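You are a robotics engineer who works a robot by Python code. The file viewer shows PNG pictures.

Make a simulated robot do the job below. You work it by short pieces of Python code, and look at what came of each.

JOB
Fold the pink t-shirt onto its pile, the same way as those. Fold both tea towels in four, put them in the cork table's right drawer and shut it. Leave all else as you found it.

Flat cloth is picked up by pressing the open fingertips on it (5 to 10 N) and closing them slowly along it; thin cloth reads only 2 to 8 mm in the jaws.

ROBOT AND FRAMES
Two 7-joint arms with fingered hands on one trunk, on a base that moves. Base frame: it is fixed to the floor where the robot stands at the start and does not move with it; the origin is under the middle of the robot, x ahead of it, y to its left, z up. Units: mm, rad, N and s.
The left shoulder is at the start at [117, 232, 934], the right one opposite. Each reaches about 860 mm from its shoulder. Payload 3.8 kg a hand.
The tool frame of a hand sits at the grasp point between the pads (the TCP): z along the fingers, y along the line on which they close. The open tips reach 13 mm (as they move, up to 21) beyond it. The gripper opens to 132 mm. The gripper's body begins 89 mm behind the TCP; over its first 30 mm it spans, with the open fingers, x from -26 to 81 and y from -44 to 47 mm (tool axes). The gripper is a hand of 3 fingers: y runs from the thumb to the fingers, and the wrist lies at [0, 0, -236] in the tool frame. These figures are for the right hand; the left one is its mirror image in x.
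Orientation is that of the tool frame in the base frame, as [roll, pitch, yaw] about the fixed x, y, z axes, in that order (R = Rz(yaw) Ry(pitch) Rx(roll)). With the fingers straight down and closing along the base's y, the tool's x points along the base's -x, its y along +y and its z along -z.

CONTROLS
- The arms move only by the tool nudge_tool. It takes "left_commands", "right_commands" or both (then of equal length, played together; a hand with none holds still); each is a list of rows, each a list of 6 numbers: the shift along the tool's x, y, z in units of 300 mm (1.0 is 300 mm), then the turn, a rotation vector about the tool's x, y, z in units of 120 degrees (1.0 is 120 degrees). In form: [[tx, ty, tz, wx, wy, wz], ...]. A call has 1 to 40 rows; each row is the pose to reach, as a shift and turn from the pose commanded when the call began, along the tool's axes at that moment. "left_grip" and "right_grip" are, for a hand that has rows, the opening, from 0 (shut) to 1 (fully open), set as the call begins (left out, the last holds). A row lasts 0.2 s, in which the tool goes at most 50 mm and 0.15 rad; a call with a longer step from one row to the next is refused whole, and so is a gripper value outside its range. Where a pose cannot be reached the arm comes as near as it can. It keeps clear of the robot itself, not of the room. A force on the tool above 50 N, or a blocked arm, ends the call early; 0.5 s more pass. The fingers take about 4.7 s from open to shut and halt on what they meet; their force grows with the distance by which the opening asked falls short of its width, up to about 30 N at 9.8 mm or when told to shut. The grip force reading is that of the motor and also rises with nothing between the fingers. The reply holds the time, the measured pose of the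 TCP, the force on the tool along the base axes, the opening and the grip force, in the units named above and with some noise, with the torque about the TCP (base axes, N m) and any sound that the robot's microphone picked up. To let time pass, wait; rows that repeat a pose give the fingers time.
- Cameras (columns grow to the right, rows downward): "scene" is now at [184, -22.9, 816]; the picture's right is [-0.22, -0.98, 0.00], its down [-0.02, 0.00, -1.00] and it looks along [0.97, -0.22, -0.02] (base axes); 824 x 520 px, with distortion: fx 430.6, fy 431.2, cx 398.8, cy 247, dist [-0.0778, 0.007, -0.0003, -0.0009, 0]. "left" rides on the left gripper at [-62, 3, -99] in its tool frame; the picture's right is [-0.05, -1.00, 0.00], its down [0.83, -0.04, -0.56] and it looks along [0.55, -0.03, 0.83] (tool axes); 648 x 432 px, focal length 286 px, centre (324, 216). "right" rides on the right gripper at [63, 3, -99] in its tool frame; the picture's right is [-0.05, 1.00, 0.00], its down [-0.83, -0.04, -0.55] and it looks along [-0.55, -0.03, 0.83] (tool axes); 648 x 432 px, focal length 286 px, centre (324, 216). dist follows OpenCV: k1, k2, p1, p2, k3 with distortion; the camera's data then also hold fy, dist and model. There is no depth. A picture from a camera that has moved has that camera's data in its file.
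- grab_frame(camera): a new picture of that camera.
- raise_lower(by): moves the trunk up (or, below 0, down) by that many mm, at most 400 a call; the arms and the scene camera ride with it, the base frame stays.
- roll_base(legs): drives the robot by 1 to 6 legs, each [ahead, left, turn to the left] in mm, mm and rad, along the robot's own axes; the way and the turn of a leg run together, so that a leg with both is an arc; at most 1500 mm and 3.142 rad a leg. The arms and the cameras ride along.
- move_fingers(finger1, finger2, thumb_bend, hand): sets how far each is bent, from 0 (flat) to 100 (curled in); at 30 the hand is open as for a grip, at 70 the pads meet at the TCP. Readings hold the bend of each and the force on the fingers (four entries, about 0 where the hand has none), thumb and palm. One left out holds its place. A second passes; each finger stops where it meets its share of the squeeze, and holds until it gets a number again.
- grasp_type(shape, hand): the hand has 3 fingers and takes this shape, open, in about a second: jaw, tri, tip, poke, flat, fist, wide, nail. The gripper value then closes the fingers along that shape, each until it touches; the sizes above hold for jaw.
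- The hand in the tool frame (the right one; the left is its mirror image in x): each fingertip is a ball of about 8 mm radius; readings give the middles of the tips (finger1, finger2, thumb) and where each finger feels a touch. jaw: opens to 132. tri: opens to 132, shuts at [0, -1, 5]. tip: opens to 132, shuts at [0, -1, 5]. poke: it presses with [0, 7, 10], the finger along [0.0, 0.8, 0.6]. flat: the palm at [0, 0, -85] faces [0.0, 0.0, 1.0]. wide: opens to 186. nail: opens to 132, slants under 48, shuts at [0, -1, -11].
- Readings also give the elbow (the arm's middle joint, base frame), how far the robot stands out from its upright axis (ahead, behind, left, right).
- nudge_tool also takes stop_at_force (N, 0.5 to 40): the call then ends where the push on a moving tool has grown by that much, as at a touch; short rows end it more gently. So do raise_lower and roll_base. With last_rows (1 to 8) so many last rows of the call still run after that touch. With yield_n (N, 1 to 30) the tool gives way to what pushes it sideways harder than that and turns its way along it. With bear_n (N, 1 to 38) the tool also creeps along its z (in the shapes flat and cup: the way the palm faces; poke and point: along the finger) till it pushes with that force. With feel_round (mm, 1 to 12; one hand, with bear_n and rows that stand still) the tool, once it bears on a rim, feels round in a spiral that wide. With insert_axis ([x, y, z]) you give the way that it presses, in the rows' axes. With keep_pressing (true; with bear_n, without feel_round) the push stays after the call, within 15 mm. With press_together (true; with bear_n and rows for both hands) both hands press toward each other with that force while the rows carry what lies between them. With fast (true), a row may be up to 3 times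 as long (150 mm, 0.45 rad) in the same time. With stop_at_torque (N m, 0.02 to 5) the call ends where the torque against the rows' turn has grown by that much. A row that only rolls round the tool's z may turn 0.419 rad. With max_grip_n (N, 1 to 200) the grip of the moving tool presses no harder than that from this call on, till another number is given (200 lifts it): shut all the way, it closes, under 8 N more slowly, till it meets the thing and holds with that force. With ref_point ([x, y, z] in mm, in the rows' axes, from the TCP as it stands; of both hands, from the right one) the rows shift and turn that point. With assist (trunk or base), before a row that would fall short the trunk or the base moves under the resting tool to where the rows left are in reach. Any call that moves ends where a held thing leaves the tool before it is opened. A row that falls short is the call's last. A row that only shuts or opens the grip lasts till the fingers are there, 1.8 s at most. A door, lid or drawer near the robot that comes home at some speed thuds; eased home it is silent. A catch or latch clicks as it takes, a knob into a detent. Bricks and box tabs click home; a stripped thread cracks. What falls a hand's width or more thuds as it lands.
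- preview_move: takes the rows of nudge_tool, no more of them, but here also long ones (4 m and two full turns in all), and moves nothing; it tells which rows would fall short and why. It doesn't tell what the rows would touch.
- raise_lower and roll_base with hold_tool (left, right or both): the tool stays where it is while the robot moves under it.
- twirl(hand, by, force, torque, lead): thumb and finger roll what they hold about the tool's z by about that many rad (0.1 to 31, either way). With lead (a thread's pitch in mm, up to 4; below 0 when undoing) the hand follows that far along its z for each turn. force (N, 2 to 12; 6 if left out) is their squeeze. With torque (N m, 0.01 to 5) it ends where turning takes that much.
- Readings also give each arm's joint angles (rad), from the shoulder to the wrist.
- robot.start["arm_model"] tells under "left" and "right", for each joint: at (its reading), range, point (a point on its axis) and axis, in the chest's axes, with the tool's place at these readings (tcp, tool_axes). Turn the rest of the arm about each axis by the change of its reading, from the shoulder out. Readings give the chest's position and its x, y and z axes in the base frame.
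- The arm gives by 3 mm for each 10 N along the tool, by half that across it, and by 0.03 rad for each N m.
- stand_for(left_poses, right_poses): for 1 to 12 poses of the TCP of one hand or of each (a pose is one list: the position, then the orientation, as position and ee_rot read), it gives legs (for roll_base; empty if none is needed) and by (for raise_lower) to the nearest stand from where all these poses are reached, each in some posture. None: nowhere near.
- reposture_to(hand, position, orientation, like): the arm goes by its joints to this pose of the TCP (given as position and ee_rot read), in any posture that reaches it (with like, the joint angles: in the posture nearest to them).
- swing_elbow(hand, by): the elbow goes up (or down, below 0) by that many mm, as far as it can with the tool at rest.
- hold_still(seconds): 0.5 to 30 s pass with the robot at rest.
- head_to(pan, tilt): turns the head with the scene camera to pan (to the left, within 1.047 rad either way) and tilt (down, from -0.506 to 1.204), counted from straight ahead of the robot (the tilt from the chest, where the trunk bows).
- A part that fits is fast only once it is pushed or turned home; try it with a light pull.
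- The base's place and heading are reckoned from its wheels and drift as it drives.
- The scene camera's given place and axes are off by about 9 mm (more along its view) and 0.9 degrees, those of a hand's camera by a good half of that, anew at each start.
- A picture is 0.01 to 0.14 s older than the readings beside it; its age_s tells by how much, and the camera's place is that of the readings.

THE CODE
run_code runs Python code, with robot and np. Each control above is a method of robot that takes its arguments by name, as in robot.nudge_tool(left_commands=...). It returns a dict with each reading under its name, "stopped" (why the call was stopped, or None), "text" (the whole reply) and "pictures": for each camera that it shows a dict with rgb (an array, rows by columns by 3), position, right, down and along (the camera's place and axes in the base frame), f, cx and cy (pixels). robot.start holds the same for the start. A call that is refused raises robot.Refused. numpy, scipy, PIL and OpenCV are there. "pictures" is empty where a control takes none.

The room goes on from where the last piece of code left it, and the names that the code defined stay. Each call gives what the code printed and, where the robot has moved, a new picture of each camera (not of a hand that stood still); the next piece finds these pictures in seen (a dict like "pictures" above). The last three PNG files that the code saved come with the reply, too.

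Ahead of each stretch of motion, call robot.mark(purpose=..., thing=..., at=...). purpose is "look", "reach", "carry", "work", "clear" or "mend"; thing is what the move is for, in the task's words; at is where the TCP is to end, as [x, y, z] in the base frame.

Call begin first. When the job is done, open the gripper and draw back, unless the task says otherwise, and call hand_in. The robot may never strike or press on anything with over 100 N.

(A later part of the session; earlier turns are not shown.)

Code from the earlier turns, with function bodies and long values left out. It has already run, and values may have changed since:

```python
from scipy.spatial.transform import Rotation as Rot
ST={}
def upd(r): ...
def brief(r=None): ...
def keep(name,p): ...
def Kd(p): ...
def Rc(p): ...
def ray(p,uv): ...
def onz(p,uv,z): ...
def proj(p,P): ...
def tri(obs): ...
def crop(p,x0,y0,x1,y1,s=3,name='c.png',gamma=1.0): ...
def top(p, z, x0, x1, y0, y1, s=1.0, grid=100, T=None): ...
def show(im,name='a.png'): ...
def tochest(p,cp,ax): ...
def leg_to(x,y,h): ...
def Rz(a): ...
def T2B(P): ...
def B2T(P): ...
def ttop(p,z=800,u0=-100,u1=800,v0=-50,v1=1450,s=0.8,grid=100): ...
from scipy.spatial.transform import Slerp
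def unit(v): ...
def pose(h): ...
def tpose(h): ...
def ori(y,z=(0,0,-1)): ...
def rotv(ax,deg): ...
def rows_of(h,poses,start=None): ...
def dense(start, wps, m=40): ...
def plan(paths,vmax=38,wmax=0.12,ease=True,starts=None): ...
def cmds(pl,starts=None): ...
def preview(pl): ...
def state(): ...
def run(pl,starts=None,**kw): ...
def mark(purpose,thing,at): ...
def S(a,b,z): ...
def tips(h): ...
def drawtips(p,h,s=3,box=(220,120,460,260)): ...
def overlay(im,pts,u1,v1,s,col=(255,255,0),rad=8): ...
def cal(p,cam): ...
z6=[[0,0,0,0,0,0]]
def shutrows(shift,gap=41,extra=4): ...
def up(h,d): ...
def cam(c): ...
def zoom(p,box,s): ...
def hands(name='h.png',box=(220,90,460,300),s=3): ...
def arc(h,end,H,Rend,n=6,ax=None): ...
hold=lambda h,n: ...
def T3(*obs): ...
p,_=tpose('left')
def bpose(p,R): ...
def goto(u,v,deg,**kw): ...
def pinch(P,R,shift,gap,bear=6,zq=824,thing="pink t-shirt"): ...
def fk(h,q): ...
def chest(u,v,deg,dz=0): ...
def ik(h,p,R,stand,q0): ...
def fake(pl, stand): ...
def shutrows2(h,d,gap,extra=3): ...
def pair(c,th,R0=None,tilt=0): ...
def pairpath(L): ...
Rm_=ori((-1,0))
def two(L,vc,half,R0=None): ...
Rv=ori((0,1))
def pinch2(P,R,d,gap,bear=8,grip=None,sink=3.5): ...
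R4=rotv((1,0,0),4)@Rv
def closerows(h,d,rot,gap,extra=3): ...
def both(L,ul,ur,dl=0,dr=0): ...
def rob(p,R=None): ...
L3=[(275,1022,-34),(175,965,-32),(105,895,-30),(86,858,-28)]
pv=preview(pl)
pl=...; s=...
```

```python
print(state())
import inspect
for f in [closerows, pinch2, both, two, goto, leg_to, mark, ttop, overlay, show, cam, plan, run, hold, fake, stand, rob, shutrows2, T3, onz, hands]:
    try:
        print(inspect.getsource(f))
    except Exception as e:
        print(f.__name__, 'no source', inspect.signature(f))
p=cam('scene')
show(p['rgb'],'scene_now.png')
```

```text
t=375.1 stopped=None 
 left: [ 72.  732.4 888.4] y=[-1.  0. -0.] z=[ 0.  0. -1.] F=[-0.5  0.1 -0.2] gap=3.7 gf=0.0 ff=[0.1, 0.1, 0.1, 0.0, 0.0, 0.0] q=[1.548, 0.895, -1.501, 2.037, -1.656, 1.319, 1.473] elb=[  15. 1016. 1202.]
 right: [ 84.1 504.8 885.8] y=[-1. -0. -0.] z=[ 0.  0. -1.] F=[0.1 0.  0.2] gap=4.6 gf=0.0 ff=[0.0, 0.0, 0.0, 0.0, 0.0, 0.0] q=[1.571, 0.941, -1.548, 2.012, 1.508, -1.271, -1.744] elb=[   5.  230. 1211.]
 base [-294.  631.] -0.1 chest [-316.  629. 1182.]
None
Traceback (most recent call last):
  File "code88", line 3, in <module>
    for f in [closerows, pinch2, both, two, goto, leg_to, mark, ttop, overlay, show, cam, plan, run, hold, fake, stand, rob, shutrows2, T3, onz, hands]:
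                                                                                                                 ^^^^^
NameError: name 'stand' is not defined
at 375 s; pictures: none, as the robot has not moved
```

```python
import inspect,types
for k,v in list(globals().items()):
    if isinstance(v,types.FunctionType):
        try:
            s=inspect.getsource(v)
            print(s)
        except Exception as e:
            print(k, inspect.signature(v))
p=cam('scene')
show(p['rgb'],'scene_now.png')
```

```text
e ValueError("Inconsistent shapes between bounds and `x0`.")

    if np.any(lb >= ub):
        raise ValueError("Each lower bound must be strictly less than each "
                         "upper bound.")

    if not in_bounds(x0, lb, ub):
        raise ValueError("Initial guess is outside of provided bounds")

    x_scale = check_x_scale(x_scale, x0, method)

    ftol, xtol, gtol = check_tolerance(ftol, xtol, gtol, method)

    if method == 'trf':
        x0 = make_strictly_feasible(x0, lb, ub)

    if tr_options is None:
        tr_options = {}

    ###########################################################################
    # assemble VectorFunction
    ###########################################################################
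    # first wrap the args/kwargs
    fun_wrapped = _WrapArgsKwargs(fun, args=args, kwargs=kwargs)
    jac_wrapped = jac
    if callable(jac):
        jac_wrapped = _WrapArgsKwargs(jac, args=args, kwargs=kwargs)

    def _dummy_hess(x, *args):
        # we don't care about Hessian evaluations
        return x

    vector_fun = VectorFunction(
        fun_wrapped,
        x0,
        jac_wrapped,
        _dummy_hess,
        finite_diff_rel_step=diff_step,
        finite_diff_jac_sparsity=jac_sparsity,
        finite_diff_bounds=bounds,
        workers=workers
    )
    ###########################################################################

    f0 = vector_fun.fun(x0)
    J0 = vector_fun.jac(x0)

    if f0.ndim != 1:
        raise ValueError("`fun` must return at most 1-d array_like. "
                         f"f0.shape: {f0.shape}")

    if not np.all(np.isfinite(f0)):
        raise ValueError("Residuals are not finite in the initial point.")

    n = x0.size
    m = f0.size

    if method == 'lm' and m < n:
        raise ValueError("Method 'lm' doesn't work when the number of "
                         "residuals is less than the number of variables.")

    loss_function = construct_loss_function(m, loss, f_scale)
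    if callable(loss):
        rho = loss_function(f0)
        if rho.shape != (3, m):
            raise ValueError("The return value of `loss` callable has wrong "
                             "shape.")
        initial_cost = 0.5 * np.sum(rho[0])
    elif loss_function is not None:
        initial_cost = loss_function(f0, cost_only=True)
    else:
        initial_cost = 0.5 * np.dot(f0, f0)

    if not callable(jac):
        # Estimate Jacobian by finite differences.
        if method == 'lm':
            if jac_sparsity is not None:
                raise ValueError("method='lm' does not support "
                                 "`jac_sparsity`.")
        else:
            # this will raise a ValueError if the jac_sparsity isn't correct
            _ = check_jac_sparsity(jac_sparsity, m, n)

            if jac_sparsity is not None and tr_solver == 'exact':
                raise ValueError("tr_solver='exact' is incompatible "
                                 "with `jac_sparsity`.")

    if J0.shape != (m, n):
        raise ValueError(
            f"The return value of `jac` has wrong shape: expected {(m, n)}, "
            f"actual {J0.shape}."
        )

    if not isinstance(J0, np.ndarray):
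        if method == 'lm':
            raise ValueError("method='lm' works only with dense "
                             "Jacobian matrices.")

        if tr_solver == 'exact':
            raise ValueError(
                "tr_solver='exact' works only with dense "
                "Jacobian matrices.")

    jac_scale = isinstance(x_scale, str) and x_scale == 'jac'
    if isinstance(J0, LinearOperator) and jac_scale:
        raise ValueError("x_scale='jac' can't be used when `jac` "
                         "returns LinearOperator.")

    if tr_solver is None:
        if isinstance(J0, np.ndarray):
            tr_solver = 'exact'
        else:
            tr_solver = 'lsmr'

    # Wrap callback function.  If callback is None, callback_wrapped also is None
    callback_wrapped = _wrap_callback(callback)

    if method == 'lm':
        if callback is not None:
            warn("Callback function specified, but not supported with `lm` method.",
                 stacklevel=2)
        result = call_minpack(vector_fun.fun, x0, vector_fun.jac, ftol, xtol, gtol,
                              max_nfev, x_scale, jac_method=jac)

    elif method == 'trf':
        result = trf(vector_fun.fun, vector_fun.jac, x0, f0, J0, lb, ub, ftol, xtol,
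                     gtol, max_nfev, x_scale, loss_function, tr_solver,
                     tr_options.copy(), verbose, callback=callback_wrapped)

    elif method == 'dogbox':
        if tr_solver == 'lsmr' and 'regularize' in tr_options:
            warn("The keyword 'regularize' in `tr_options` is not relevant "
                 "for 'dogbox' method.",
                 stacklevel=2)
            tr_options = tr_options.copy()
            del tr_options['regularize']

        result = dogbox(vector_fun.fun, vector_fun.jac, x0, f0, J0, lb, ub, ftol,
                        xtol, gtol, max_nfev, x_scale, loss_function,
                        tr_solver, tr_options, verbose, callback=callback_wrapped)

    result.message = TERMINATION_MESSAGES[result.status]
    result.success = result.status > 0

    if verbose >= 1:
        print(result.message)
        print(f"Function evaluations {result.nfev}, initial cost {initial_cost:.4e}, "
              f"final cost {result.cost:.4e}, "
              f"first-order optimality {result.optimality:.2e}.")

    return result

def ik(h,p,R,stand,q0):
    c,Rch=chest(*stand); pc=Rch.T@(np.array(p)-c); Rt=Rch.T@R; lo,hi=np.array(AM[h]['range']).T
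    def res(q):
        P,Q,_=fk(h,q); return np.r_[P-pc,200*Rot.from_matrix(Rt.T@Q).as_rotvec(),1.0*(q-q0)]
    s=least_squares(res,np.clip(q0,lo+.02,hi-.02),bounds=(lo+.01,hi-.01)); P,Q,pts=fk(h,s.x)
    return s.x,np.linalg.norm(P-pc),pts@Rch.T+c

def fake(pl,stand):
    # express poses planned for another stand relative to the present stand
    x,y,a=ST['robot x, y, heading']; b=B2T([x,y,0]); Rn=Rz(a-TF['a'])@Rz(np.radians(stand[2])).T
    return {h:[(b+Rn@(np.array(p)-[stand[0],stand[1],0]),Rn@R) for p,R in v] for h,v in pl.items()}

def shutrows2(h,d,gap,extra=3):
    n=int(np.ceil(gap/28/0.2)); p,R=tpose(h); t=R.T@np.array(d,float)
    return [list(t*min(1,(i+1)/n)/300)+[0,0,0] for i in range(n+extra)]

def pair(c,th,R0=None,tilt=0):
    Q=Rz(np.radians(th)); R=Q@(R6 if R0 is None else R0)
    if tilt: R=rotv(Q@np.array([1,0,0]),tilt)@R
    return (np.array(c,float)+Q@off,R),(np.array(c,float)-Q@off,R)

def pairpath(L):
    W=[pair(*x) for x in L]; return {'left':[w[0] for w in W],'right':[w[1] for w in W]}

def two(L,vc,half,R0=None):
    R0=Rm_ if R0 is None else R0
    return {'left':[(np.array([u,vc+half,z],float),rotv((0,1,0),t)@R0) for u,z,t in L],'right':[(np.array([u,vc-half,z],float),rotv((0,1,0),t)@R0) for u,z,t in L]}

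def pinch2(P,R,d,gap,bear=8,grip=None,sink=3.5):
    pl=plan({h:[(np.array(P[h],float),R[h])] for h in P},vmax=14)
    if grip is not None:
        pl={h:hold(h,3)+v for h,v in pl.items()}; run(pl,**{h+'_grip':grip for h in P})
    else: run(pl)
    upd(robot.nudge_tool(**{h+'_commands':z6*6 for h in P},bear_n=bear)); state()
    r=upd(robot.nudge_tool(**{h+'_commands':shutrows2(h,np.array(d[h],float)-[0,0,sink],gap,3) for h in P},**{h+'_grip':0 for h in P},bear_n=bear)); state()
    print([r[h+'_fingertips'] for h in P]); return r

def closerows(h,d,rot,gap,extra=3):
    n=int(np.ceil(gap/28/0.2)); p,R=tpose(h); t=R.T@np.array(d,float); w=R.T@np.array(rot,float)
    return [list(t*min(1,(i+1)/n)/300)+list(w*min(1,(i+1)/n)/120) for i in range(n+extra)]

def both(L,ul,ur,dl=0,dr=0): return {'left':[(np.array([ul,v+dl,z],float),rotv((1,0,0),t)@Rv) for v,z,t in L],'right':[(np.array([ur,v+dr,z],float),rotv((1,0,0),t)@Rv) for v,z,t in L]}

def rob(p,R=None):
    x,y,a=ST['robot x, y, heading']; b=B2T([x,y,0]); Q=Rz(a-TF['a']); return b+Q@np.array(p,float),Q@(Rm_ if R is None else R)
at 375 s; pictures: scene_now.png
```

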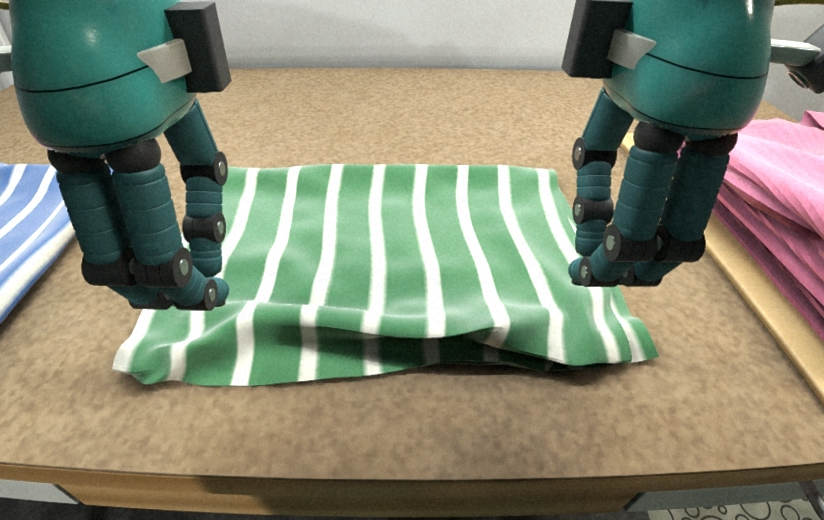

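```python
ps,pl_,pr=cam('scene'),cam('left'),cam('right')
show(np.hstack([pl_['rgb'],pr['rgb']]),'h.png')
show(np.hstack([ttop(p,804,0,400,400,900,1.2,50) for p in (pl_,pr)]),'t.png')
crop(ps,90,140,700,420,2,'c.png',0.7)
```

```text
at 375 s; pictures: h.png, t.png, c.png
```

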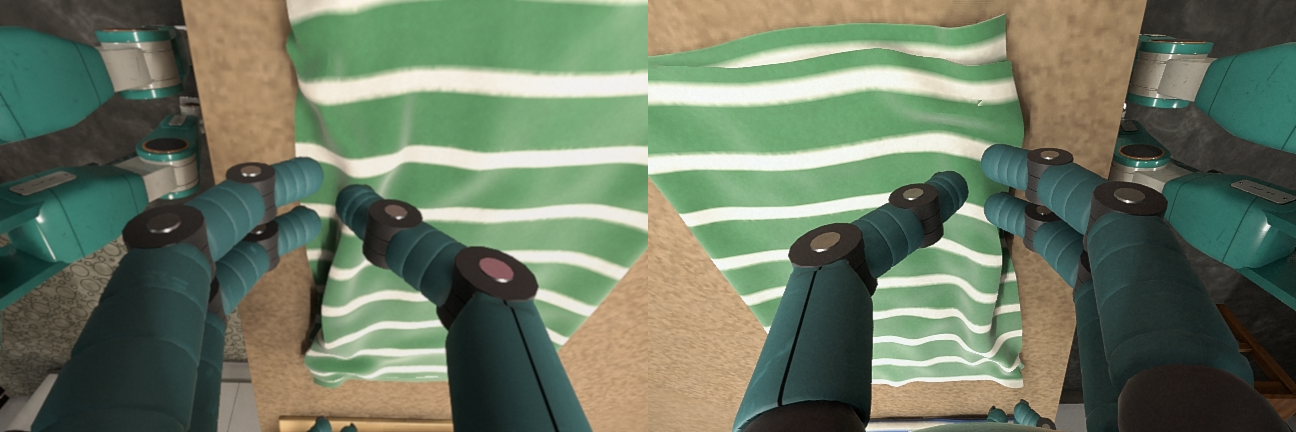

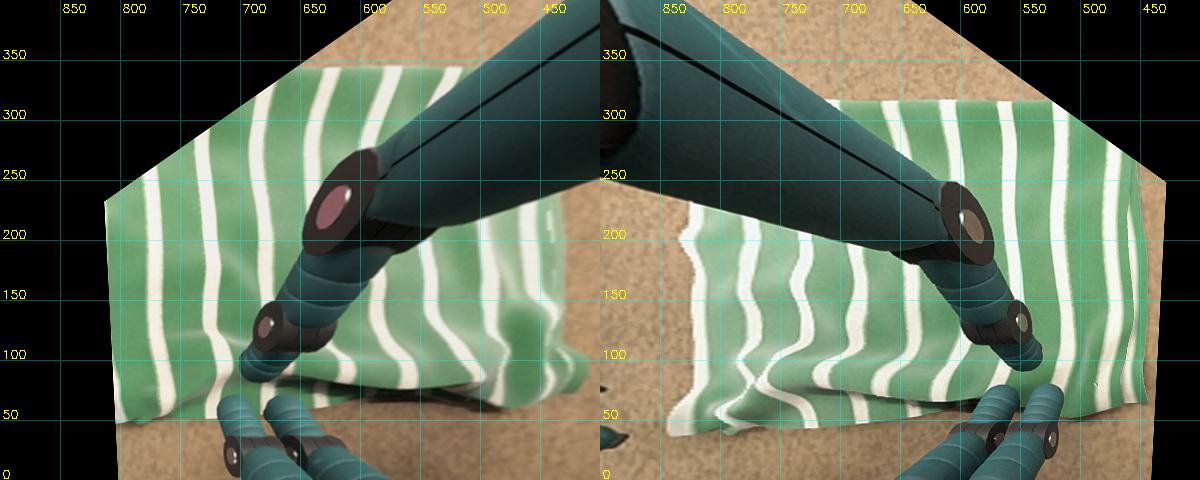

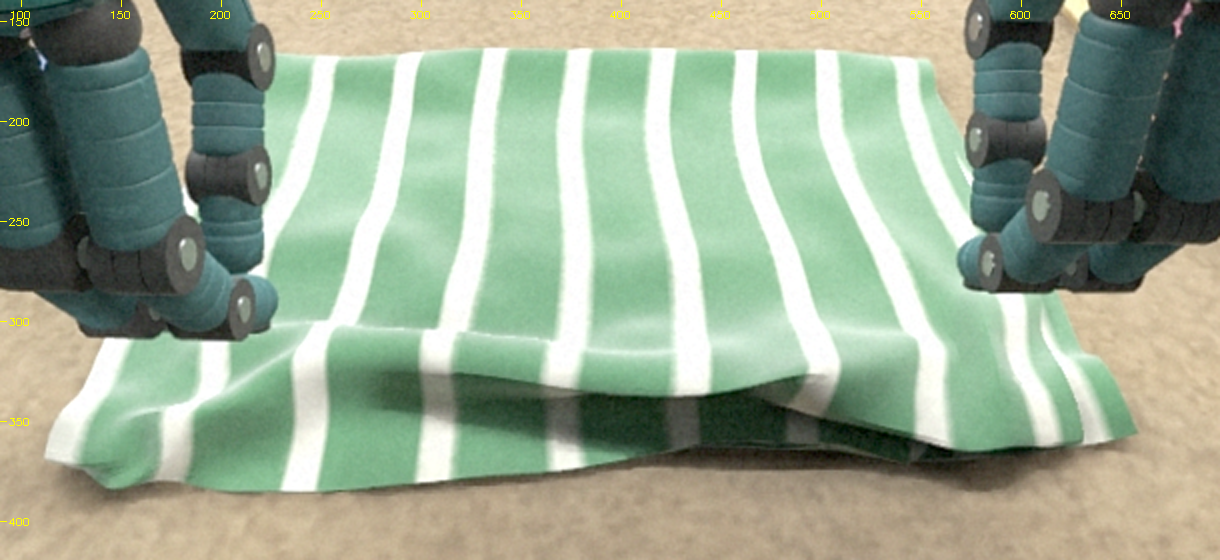

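```python
S=(-245,550,20)
hov=fake({'left':[(np.array([100,478,885.]),R4)],'right':[(np.array([296,482,885.]),R4)]},S)
print({h:v[0][0].round() for h,v in hov.items()})
pl=plan({h:[(0.5*(tpose(h)[0]+v[0][0])+[0,0,10],Slerp([0,1],Rot.from_matrix([tpose(h)[1],v[0][1]]))([0.5]).as_matrix()[0]),v[0]] for h,v in hov.items()})
print(len(pl['left']));pv=preview(pl)
for i in range(0,len(pl['left']),3): print(pl['left'][i][0].round(),pl['right'][i][0].round(),np.linalg.norm(pl['left'][i][0]-pl['right'][i][0]).round())
crop(pr,150,0,420,200,4,'c.png')
```

```text
{'left': array([  5., 445., 885.]), 'right': array([190., 381., 885.])}
20
every row is in reach
left fingertips at the last pose, as now bent (base frame): [[1008.0, -22.0, 880.0], [989.0, -6.0, 880.0], [984.0, -30.0, 880.0]]
right fingertips at the last pose, as now bent (base frame): [[1138.0, -133.0, 880.0], [1156.0, -149.0, 879.0], [1132.0, -158.0, 880.0]]
[ 71. 727. 889.] [ 86. 503. 886.] 225.0
[ 62. 688. 893.] [100. 486. 891.] 206.0
[ 50. 638. 896.] [119. 464. 894.] 187.0
[ 38. 589. 897.] [137. 443. 895.] 176.0
[ 27. 539. 895.] [156. 422. 894.] 174.0
[ 15. 489. 891.] [174. 400. 890.] 182.0
[  6. 450. 886.] [188. 383. 886.] 194.0
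at 375 s; pictures: scene, c.png
```

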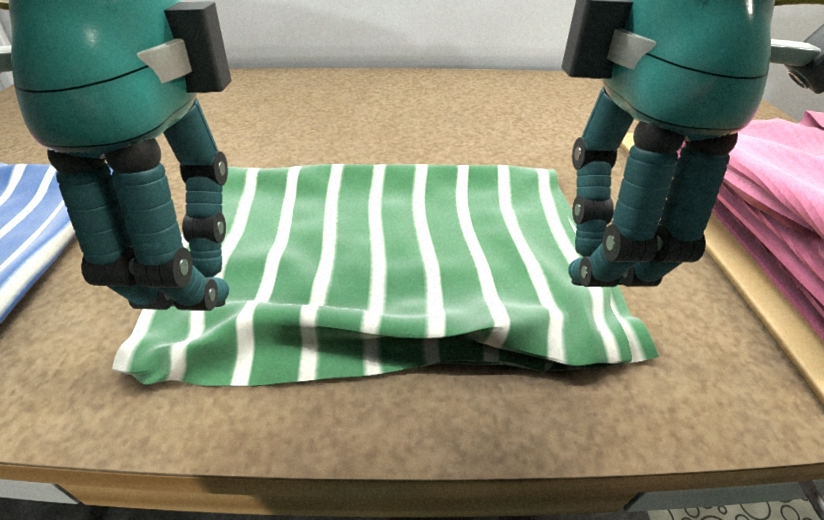

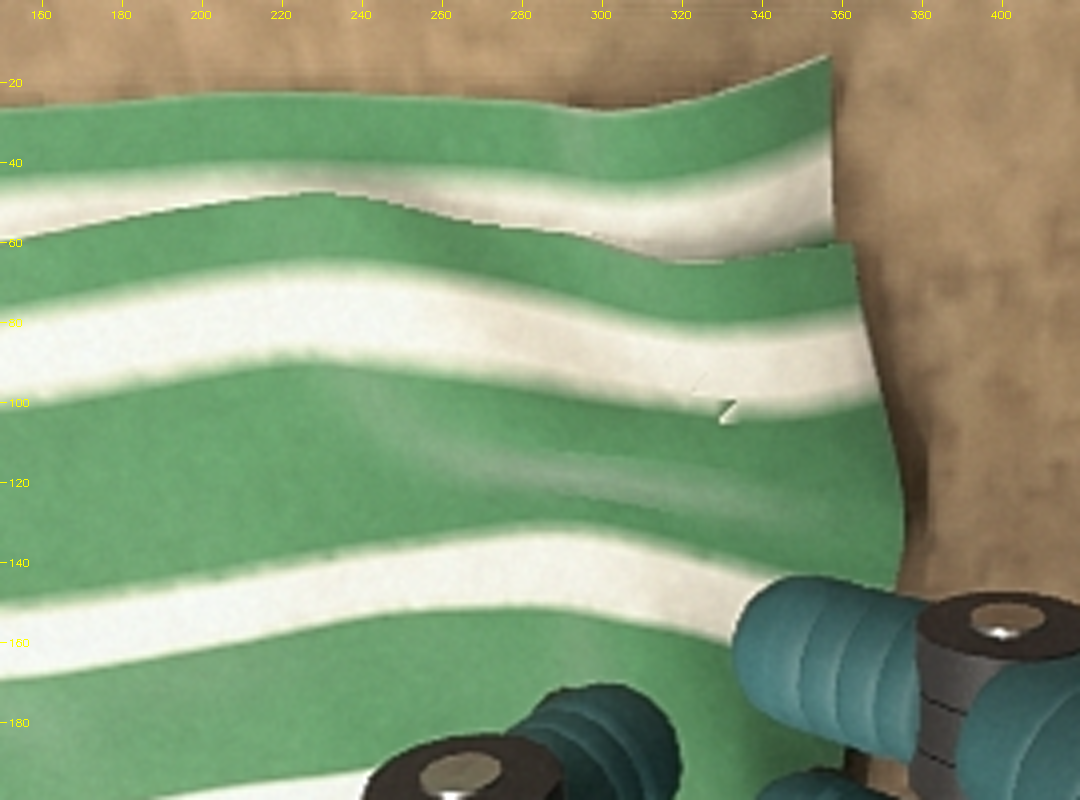

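```python
mark('reach','green tea towel',(100,478,865))
r=goto(-245,550,20); state()
if not r['stopped']:
    hov={'left':(np.array([100,480,872.]),R4),'right':(np.array([296,484,872.]),R4)}
    def mid(h,t,dz,d=(0,0,0)): return (tpose(h)[0]*(1-t)+hov[h][0]*t+[0,0,dz]+np.array(d),Slerp([0,1],Rot.from_matrix([tpose(h)[1],hov[h][1]]))([t]).as_matrix()[0])
    pl=plan({'left':[mid('left',.55,15,(-15,0,0)),hov['left']],'right':[mid('right',.55,15,(30,0,0)),hov['right']]})
    print(min(np.linalg.norm(a[0]-b[0]) for a,b in zip(pl['left'],pl['right'])))
    pv=robot.preview_move(**cmds(pl)); print(pv['text'])
    if 'every row' in pv['text']:
        run(pl,left_grip=0.31,right_grip=0.31); state()
```

```text
leg [ 34.77 -88.83   0.35]
t=376.9 stopped=None 
 left: [ 61.7 772.8 888.1] y=[-0.94 -0.35 -0.  ] z=[ 0.  0. -1.] F=[-0.6 -0.1  0.1] gap=3.7 gf=0.0 ff=[0.0, 0.0, 0.0, 0.0, 0.0, 0.0] q=[1.548, 0.895, -1.501, 2.039, -1.656, 1.319, 1.475] elb=[ -90. 1018. 1201.]
 right: [152.3 563.2 885.2] y=[-0.94 -0.35 -0.  ] z=[ 0.  0. -1.] F=[ 0.3 -0.1 -0.3] gap=4.6 gf=0.1 ff=[0.0, 0.0, 0.0, 0.0, 0.0, 0.1] q=[1.571, 0.941, -1.55, 2.012, 1.508, -1.271, -1.744] elb=[ 174.  279. 1211.]
 base [-249.  548.] 20.1 chest [-266.  541. 1182.]
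196.04081207748553
every row is in reach
left fingertips at the last pose, as now bent (base frame): [[1107.0, -17.0, 868.0], [1085.0, -8.0, 868.0], [1088.0, -33.0, 868.0]]
right fingertips at the last pose, as now bent (base frame): [[1269.0, -75.0, 868.0], [1291.0, -84.0, 867.0], [1272.0, -101.0, 867.0]]
left joints allow a turn about the tool's z of: [2.793, -3.142]
right joints allow a turn about the tool's z of: [3.316, -2.443]
stops so far: 2
t=381.3 stopped=None 
 left: [ 99.8 480.6 872.3] y=[0.   1.   0.07] z=[ 0.    0.07 -1.  ] F=[-0.5  0.   0.2] gap=39.3 gf=0.1 ff=[0.0, 0.0, 0.0, 0.0, 0.1, 0.0] q=[1.749, -0.035, -1.492, 1.347, -1.597, 1.419, -0.192] elb=[  15.  743. 1174.]
 right: [296.  484.2 872.2] y=[-0.    1.    0.07] z=[-0.    0.07 -1.  ] F=[-0.1  0.3 -0.1] gap=39.6 gf=0.0 ff=[0.0, 0.0, 0.0, 0.0, 0.0, 0.0] q=[1.468, 1.108, -1.518, 1.627, 1.641, -1.185, -0.414] elb=[ 159.  220. 1202.]
 base [-249.  548.] 20.1 chest [-265.  542. 1182.]
at 381 s; pictures: scene, right, left
```

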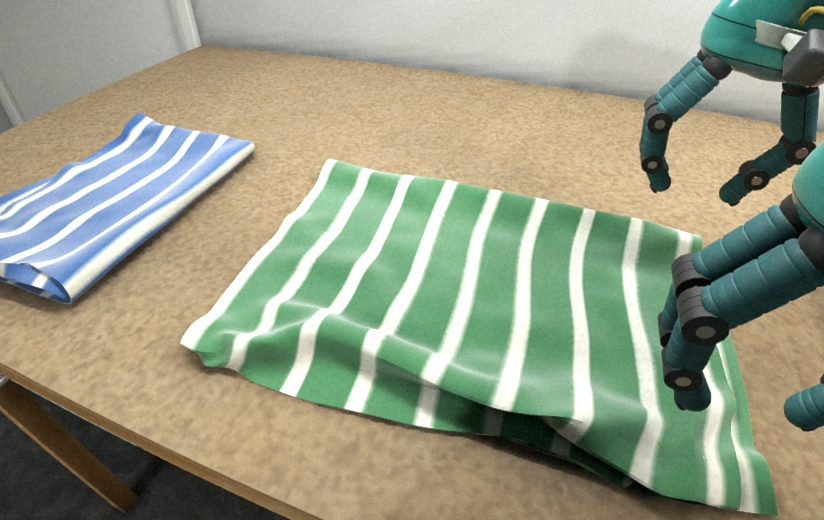

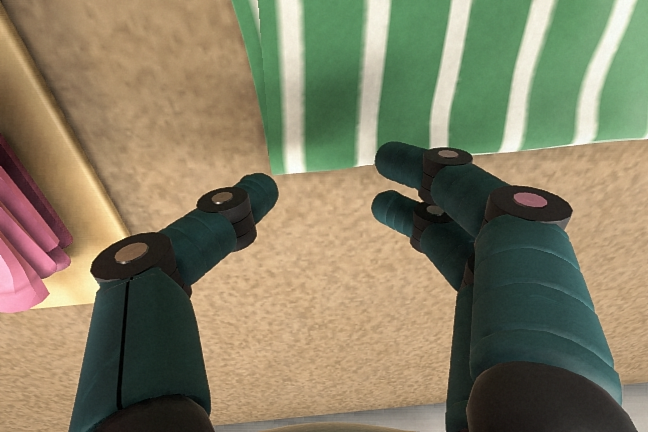

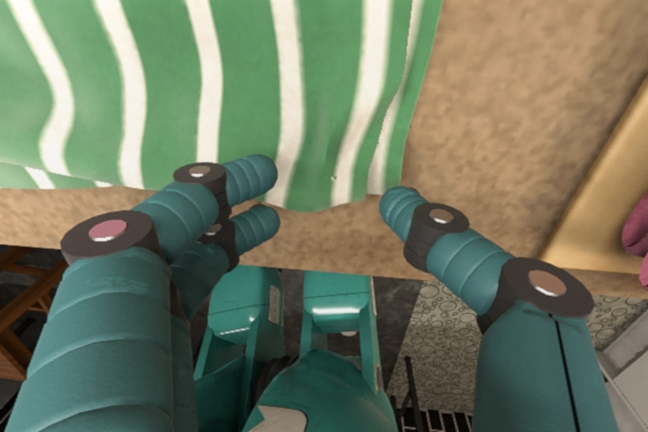

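```python
ps,pl_,pr=cam('scene'),cam('left'),cam('right')
print(B2T(np.array(ST['left_fingertips'])).round(1) if False else [B2T(t).round(1) for t in ST['left_fingertips']],[B2T(t).round(1) for t in ST['right_fingertips']])
a=ttop(pl_,805,30,200,410,580,3,20); b=ttop(pr,805,190,360,410,580,3,20)
overlay(a,[B2T(t) for t in ST['left_fingertips']],200,580,3); overlay(b,[B2T(t) for t in ST['right_fingertips']],360,580,3)
show(np.hstack([a,b]),'t.png')
show(ttop(ps,806,0,400,400,900,2,50),'s.png')
```

```text
[array([-948.4,  130.1,    5.9]), array([-925.8,  138.4,    5.7]), array([-916. ,   80.4,    4.2])] [array([-926. ,  139.3,    5.8]), array([-947.6,  129.4,    5.8]), array([-915.2,   79.2,    4. ])]
at 381 s; pictures: t.png, s.png
```

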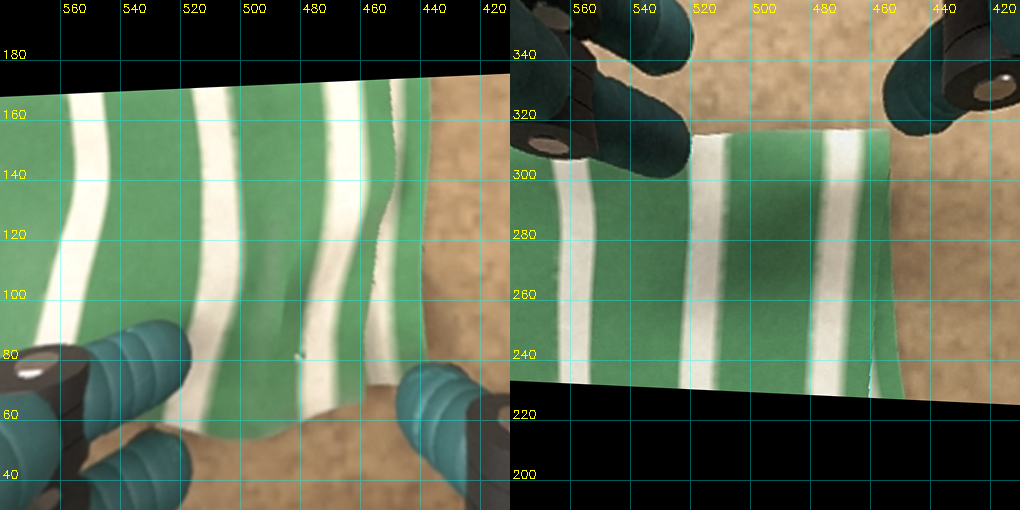

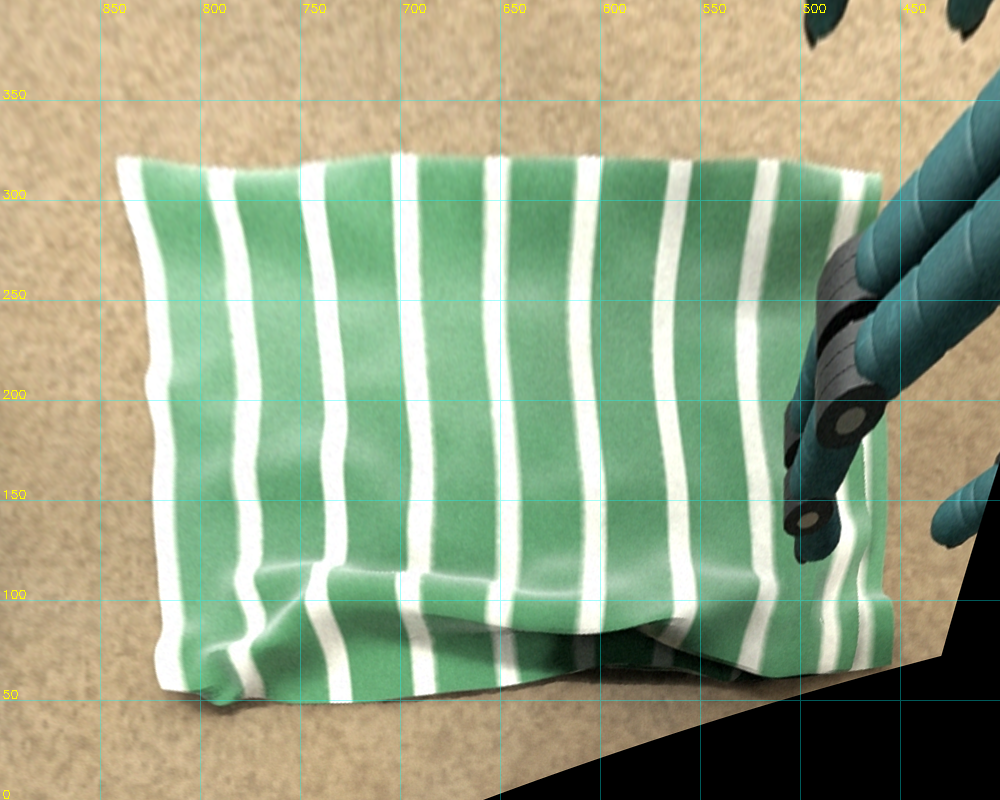

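```python
mark('reach','green tea towel',(100,490,815))
pl=plan({'left':[(np.array([102,475,826.]),R4)],'right':[(np.array([294,486.5,822.]),R4)]},vmax=16)
run(pl)
upd(robot.nudge_tool(left_commands=z6*7,right_commands=z6*7,bear_n=8)); state()
print([t.round(1) for t in B2T(tips('left'))] if False else [B2T(t).round(1) for t in tips('left')],[B2T(t).round(1) for t in tips('right')])
hands()
```

```text
left joints allow a turn about the tool's z of: [2.793, -3.142]
right joints allow a turn about the tool's z of: [3.316, -2.443]
stops so far: 2
t=384.8 stopped=None 
 left: [102.  474.1 818.6] y=[-0.    1.    0.06] z=[-0.    0.06 -1.  ] F=[-0.7 -0.6  7.9] gap=40.7 gf=0.0 ff=[0.1, 0.0, 0.0, 0.0, 0.1, 0.0] q=[1.66, -0.098, -1.567, 1.244, -1.649, 1.335, -0.234] elb=[   8.  730. 1142.]
 right: [294.6 487.4 814.5] y=[0.   1.   0.07] z=[ 0.01  0.07 -1.  ] F=[-0.7 -1.1  9. ] gap=40.7 gf=0.1 ff=[0.0, 0.1, 0.0, 0.0, 5.3, 0.0] q=[1.391, 1.031, -1.567, 1.56, 1.573, -1.082, -0.403] elb=[ 162.  233. 1173.]
 base [-249.  548.] 20.1 chest [-267.  542. 1183.]
[array([114.1, 503.7, 814.3]), array([ 90. , 503.1, 814.5]), array([101.9, 445.5, 812.8])] [array([282.6, 517.5, 810.6]), array([306.3, 516. , 810.7]), array([294.2, 457.5, 808.5])]
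at 385 s; pictures: scene, right, left, h.png
```

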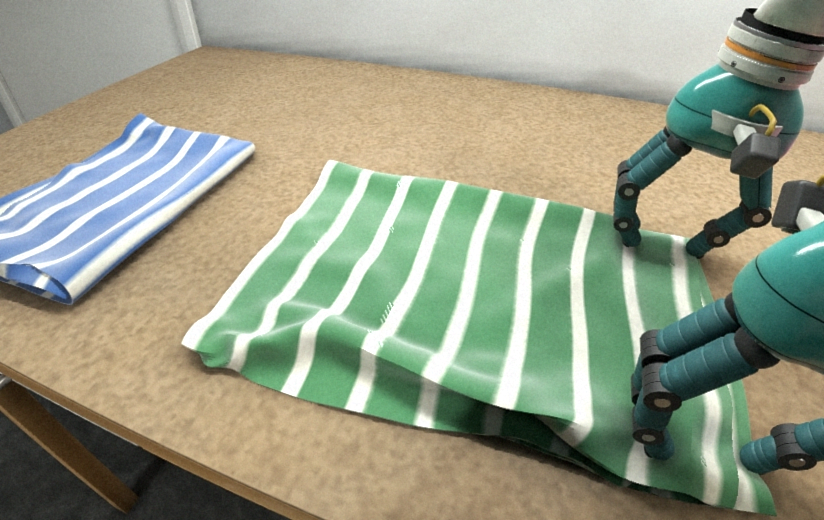

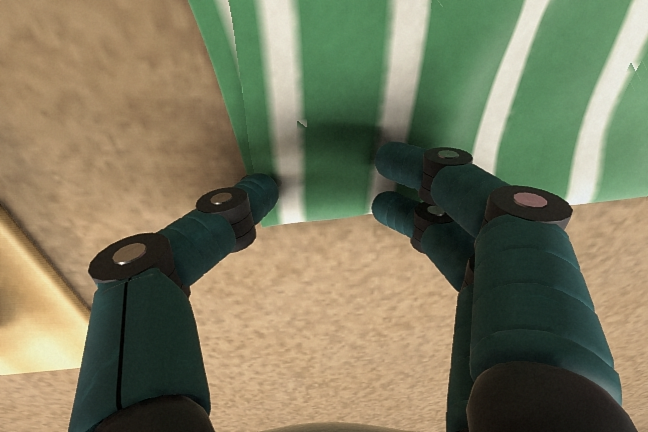

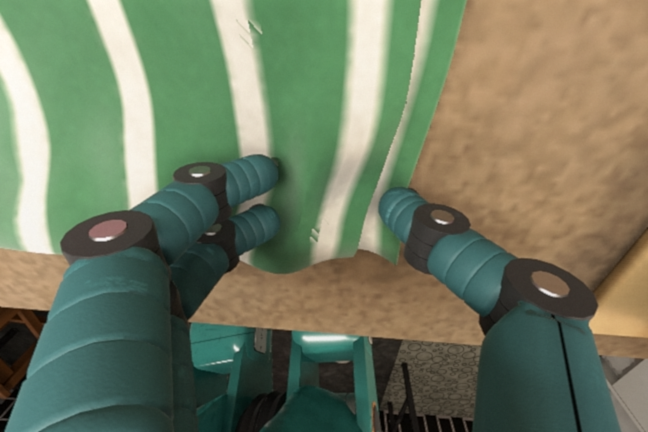

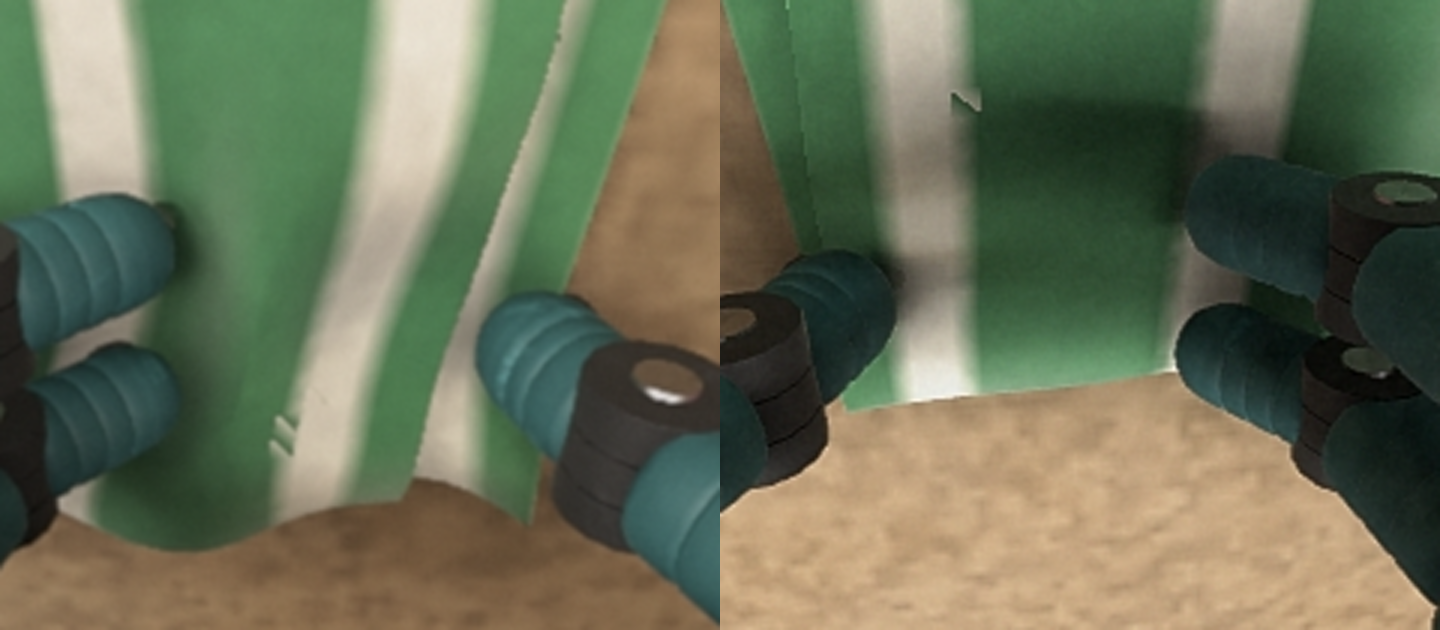

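```python
w=tpose('left')[1].T@np.array([3.0,0,0])/120
upd(robot.nudge_tool(left_commands=[[0,0,0]+list(w*k) for k in (.5,1,1,1)],right_commands=z6*4,bear_n=8)); state()
print([B2T(t).round(1) for t in tips('left')])
r=upd(robot.nudge_tool(left_commands=closerows('left',(0,16,-4),(2,0,0),42),right_commands=closerows('right',(0,16,-4),(4,0,0),42),left_grip=0,right_grip=0,bear_n=8)); state()
hands()
```

```text
t=386.1 stopped=None 
 left: [102.  473.3 820. ] y=[-0.    0.99  0.1 ] z=[-0.    0.1  -0.99] F=[-0.9 -0.2 10. ] gap=40.2 gf=0.1 ff=[0.0, 0.0, 0.0, 0.1, 0.0, 0.0] q=[1.677, -0.134, -1.574, 1.204, -1.641, 1.37, -0.232] elb=[   6.  718. 1144.]
 right: [294.5 487.3 814.1] y=[-0.    1.    0.06] z=[ 0.    0.06 -1.  ] F=[-0.7 -1.2  5.2] gap=42.3 gf=0.0 ff=[0.0, 0.1, 0.0, 0.0, 2.9, 0.1] q=[1.391, 1.031, -1.567, 1.56, 1.573, -1.084, -0.405] elb=[ 162.  233. 1173.]
 base [-249.  548.] 20.1 chest [-267.  542. 1183.]
[array([114.2, 503.1, 817.1]), array([ 90.1, 502.5, 817.2]), array([102. , 445.1, 812.9])]
t=388.8 stopped=None 
 left: [102.6 490.6 820.6] y=[-0.    0.99  0.15] z=[-0.    0.15 -0.99] F=[-0.   0.9  4.6] gap=11.3 gf=29.5 ff=[0.0, 0.0, 0.0, 0.1, 0.0, 0.1] q=[1.688, -0.117, -1.593, 1.223, -1.637, 1.4, -0.227] elb=[   7.  723. 1148.]
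 right: [294.1 503.4 814.1] y=[0.   0.99 0.14] z=[ 0.01  0.14 -0.99] F=[-1.3 -1.   3.8] gap=3.5 gf=30.3 ff=[0.0, 0.0, 0.0, 0.0, 0.1, 0.0] q=[1.361, 1.037, -1.534, 1.564, 1.587, -1.026, -0.422] elb=[ 161.  230. 1168.]
 base [-249.  548.] 20.1 chest [-267.  542. 1183.]
at 389 s; pictures: scene, right, left, h.png
```

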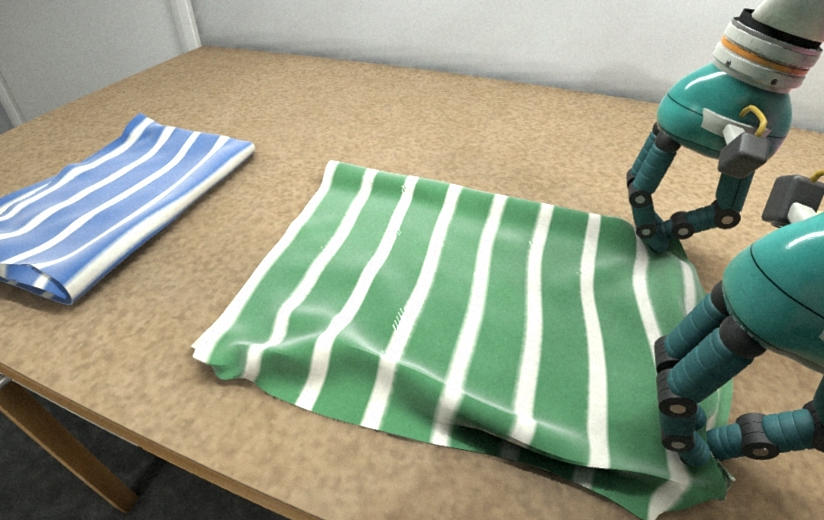

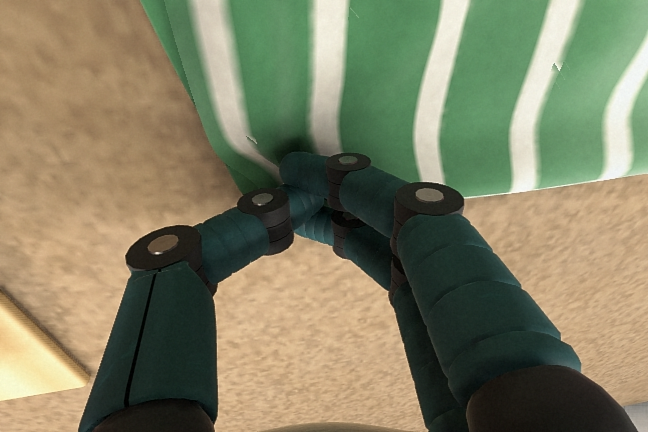

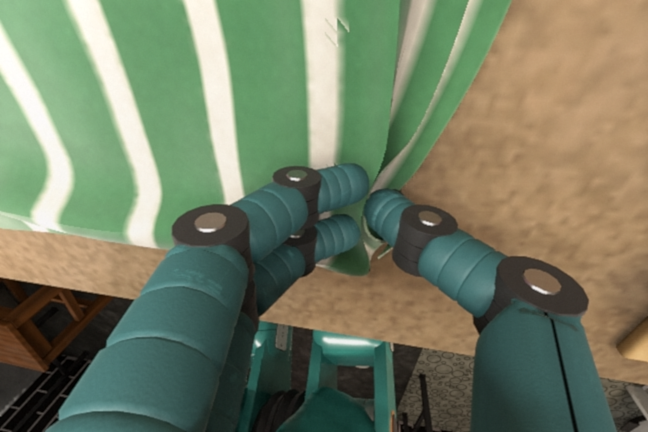

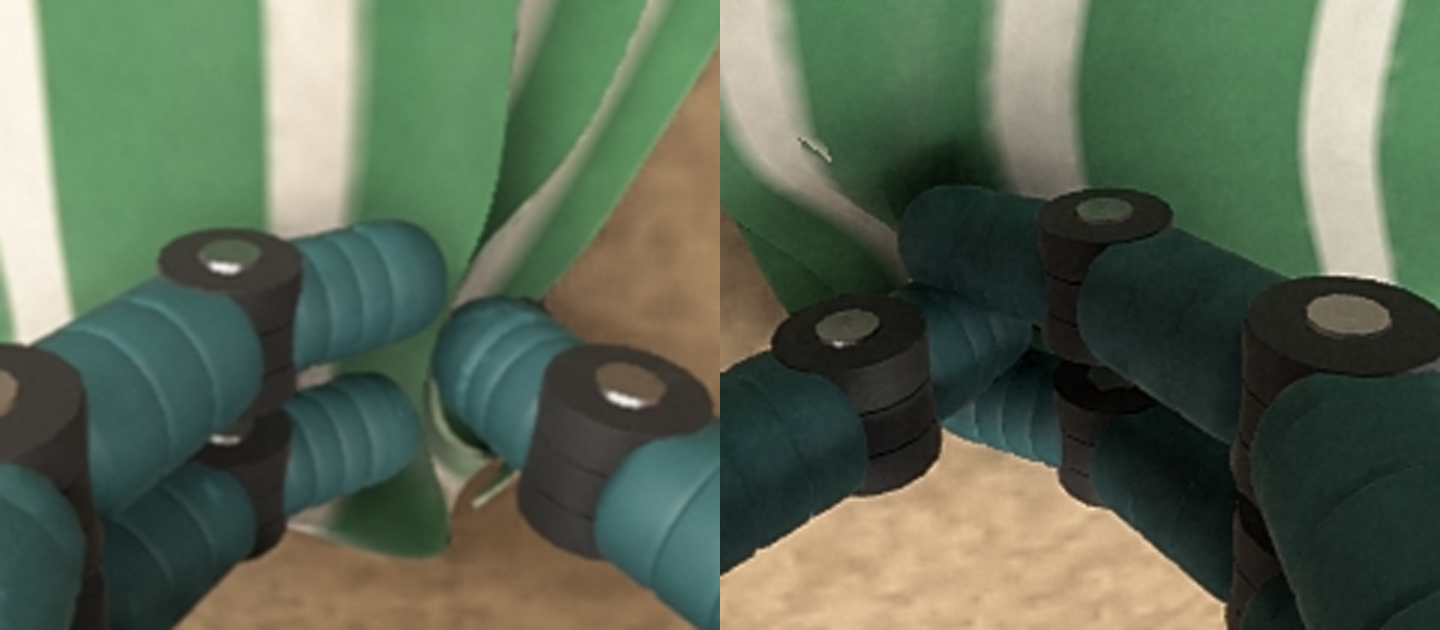

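```python
mark('work','green tea towel',(102,505,855))
pl=plan({'left':[(np.array([102,503,853.]),rotv((1,0,0),4)@Rv)],'right':[(np.array([294,514,850.]),rotv((1,0,0),4)@Rv)]},vmax=14)
run(pl); state(); hands()
```

```text
left joints allow a turn about the tool's z of: [2.793, -3.142]
right joints allow a turn about the tool's z of: [3.316, -2.618]
stops so far: 2
t=390.9 stopped=None 
 left: [101.6 502.6 851.7] y=[-0.    1.    0.08] z=[-0.    0.08 -1.  ] F=[-0.6 -0.2  0. ] gap=10.6 gf=29.6 ff=[0.0, 0.1, 0.0, 0.0, 0.0, 0.0] q=[1.707, 0.009, -1.536, 1.381, -1.618, 1.384, -0.202] elb=[  14.  760. 1166.]
 right: [294.4 513.8 848.6] y=[0.   1.   0.07] z=[-0.    0.07 -1.  ] F=[-0.2 -0.1 -0.3] gap=2.3 gf=30.0 ff=[0.0, 0.0, 0.0, 0.1, 0.1, 0.0] q=[1.443, 1.007, -1.524, 1.56, 1.611, -1.161, -0.379] elb=[ 167.  247. 1185.]
 base [-249.  548.] 20.1 chest [-266.  542. 1182.]
at 391 s; pictures: scene, right, left, h.png
```

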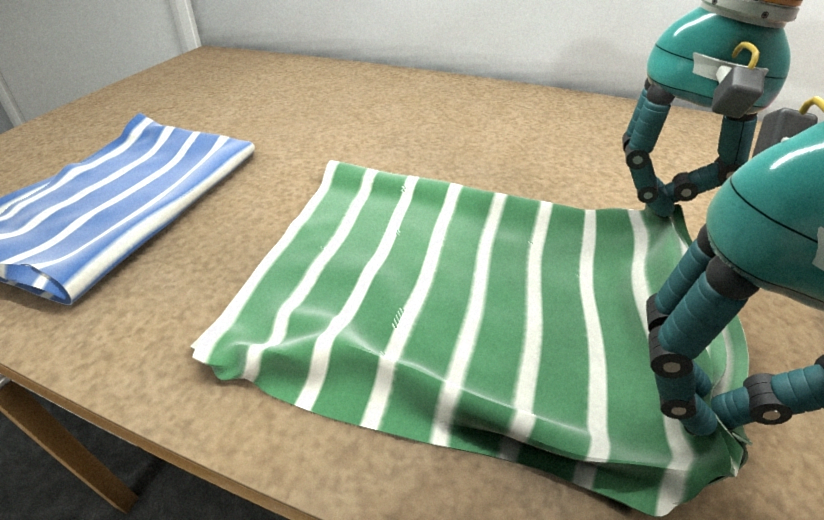

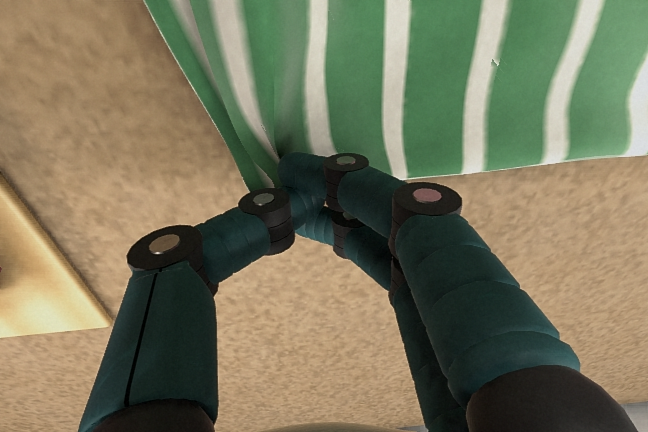

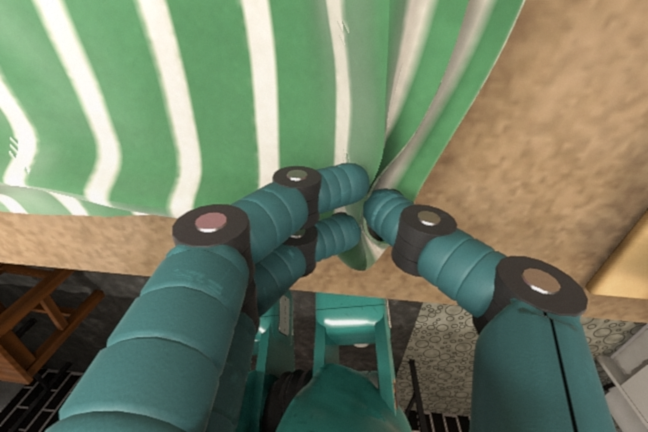

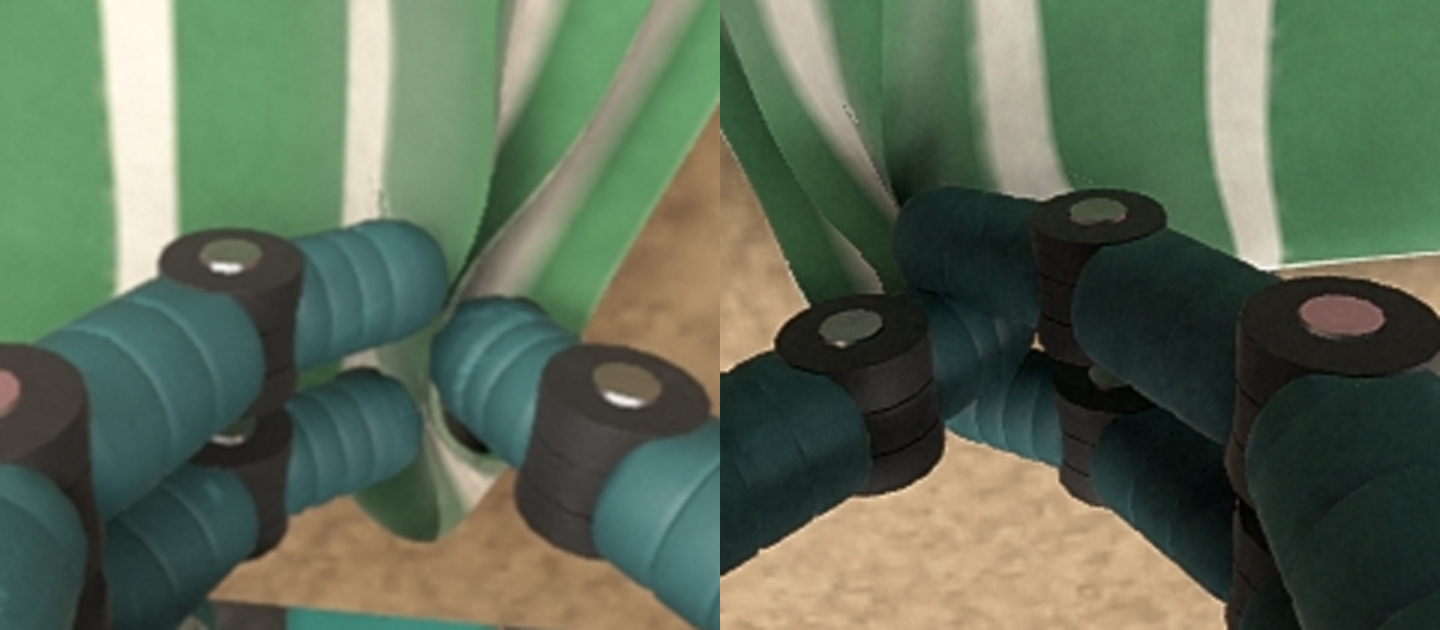

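```python
mark('work','green tea towel',(102,770,832))
pl=plan(both([(518,882,-2),(542,903,-8)],102,294,0,10),vmax=25)
pv=robot.preview_move(**cmds(pl)); print(pv['text'][:200])
if 'every row' in pv['text']:
    r=run(pl); state()
    if not r['stopped']:
        b=B2T(list(ST['robot x, y, heading'][:2])+[0])
        r=goto(b[0],b[1]+190,20.1); state()
```

```text
every row is in reach
left fingertips at the last pose, as now bent (base frame): [[1125.0, 24.0, 902.0], [1102.0, 32.0, 901.0], [1108.0, 13.0, 904.0]]
right fingertips at the last pose, as now bent (
left joints allow a turn about the tool's z of: [2.618, -3.491]
right joints allow a turn about the tool's z of: [3.316, -2.618]
stops so far: 2
t=392.7 stopped=None 
 left: [101.7 541.9 902.2] y=[-0.    0.99 -0.14] z=[-0.   -0.14 -0.99] F=[-0.7 -0.3 -0.2] gap=10.6 gf=29.7 ff=[0.0, 0.1, 0.1, 0.0, 0.1, 0.0] q=[1.655, 0.307, -1.424, 1.663, -1.59, 1.285, -0.241] elb=[   6.  855. 1181.]
 right: [292.7 552.  901.7] y=[ 0.    0.99 -0.14] z=[ 0.   -0.14 -0.99] F=[-0.4  0.2 -0.2] gap=2.3 gf=30.4 ff=[0.0, 0.0, 0.0, 0.0, 0.1, 0.1] q=[1.62, 0.819, -1.569, 1.422, 1.651, -1.421, -0.297] elb=[ 177.  320. 1215.]
 base [-249.  548.] 20.1 chest [-267.  541. 1183.]
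leg [ 65.31 178.42  -0.  ]
t=395.3 stopped=stopped in leg 1: the held thing left the tool; the commanded pose is now the measured one 
 left: [102.5 628.2 902.5] y=[ 0.    0.99 -0.14] z=[-0.   -0.14 -0.99] F=[-0.5 -0.2  0.4] gap=10.6 gf=30.3 ff=[0.0, 0.0, 0.1, 0.0, 0.0, 0.0] q=[1.656, 0.305, -1.424, 1.663, -1.59, 1.285, -0.241] elb=[   6.  943. 1181.]
 right: [294.  638.4 902.4] y=[ 0.    0.99 -0.14] z=[ 0.   -0.14 -0.99] F=[-0.2 -0.2 -0.1] gap=0.0 gf=30.3 ff=[0.0, 0.0, 0.1, 0.0, 0.1, 0.0] q=[1.62, 0.82, -1.569, 1.422, 1.651, -1.421, -0.298] elb=[ 178.  408. 1215.]
 base [-251.  637.] 20.4 chest [-266.  628. 1183.]
at 395 s; pictures: scene, right, left
```

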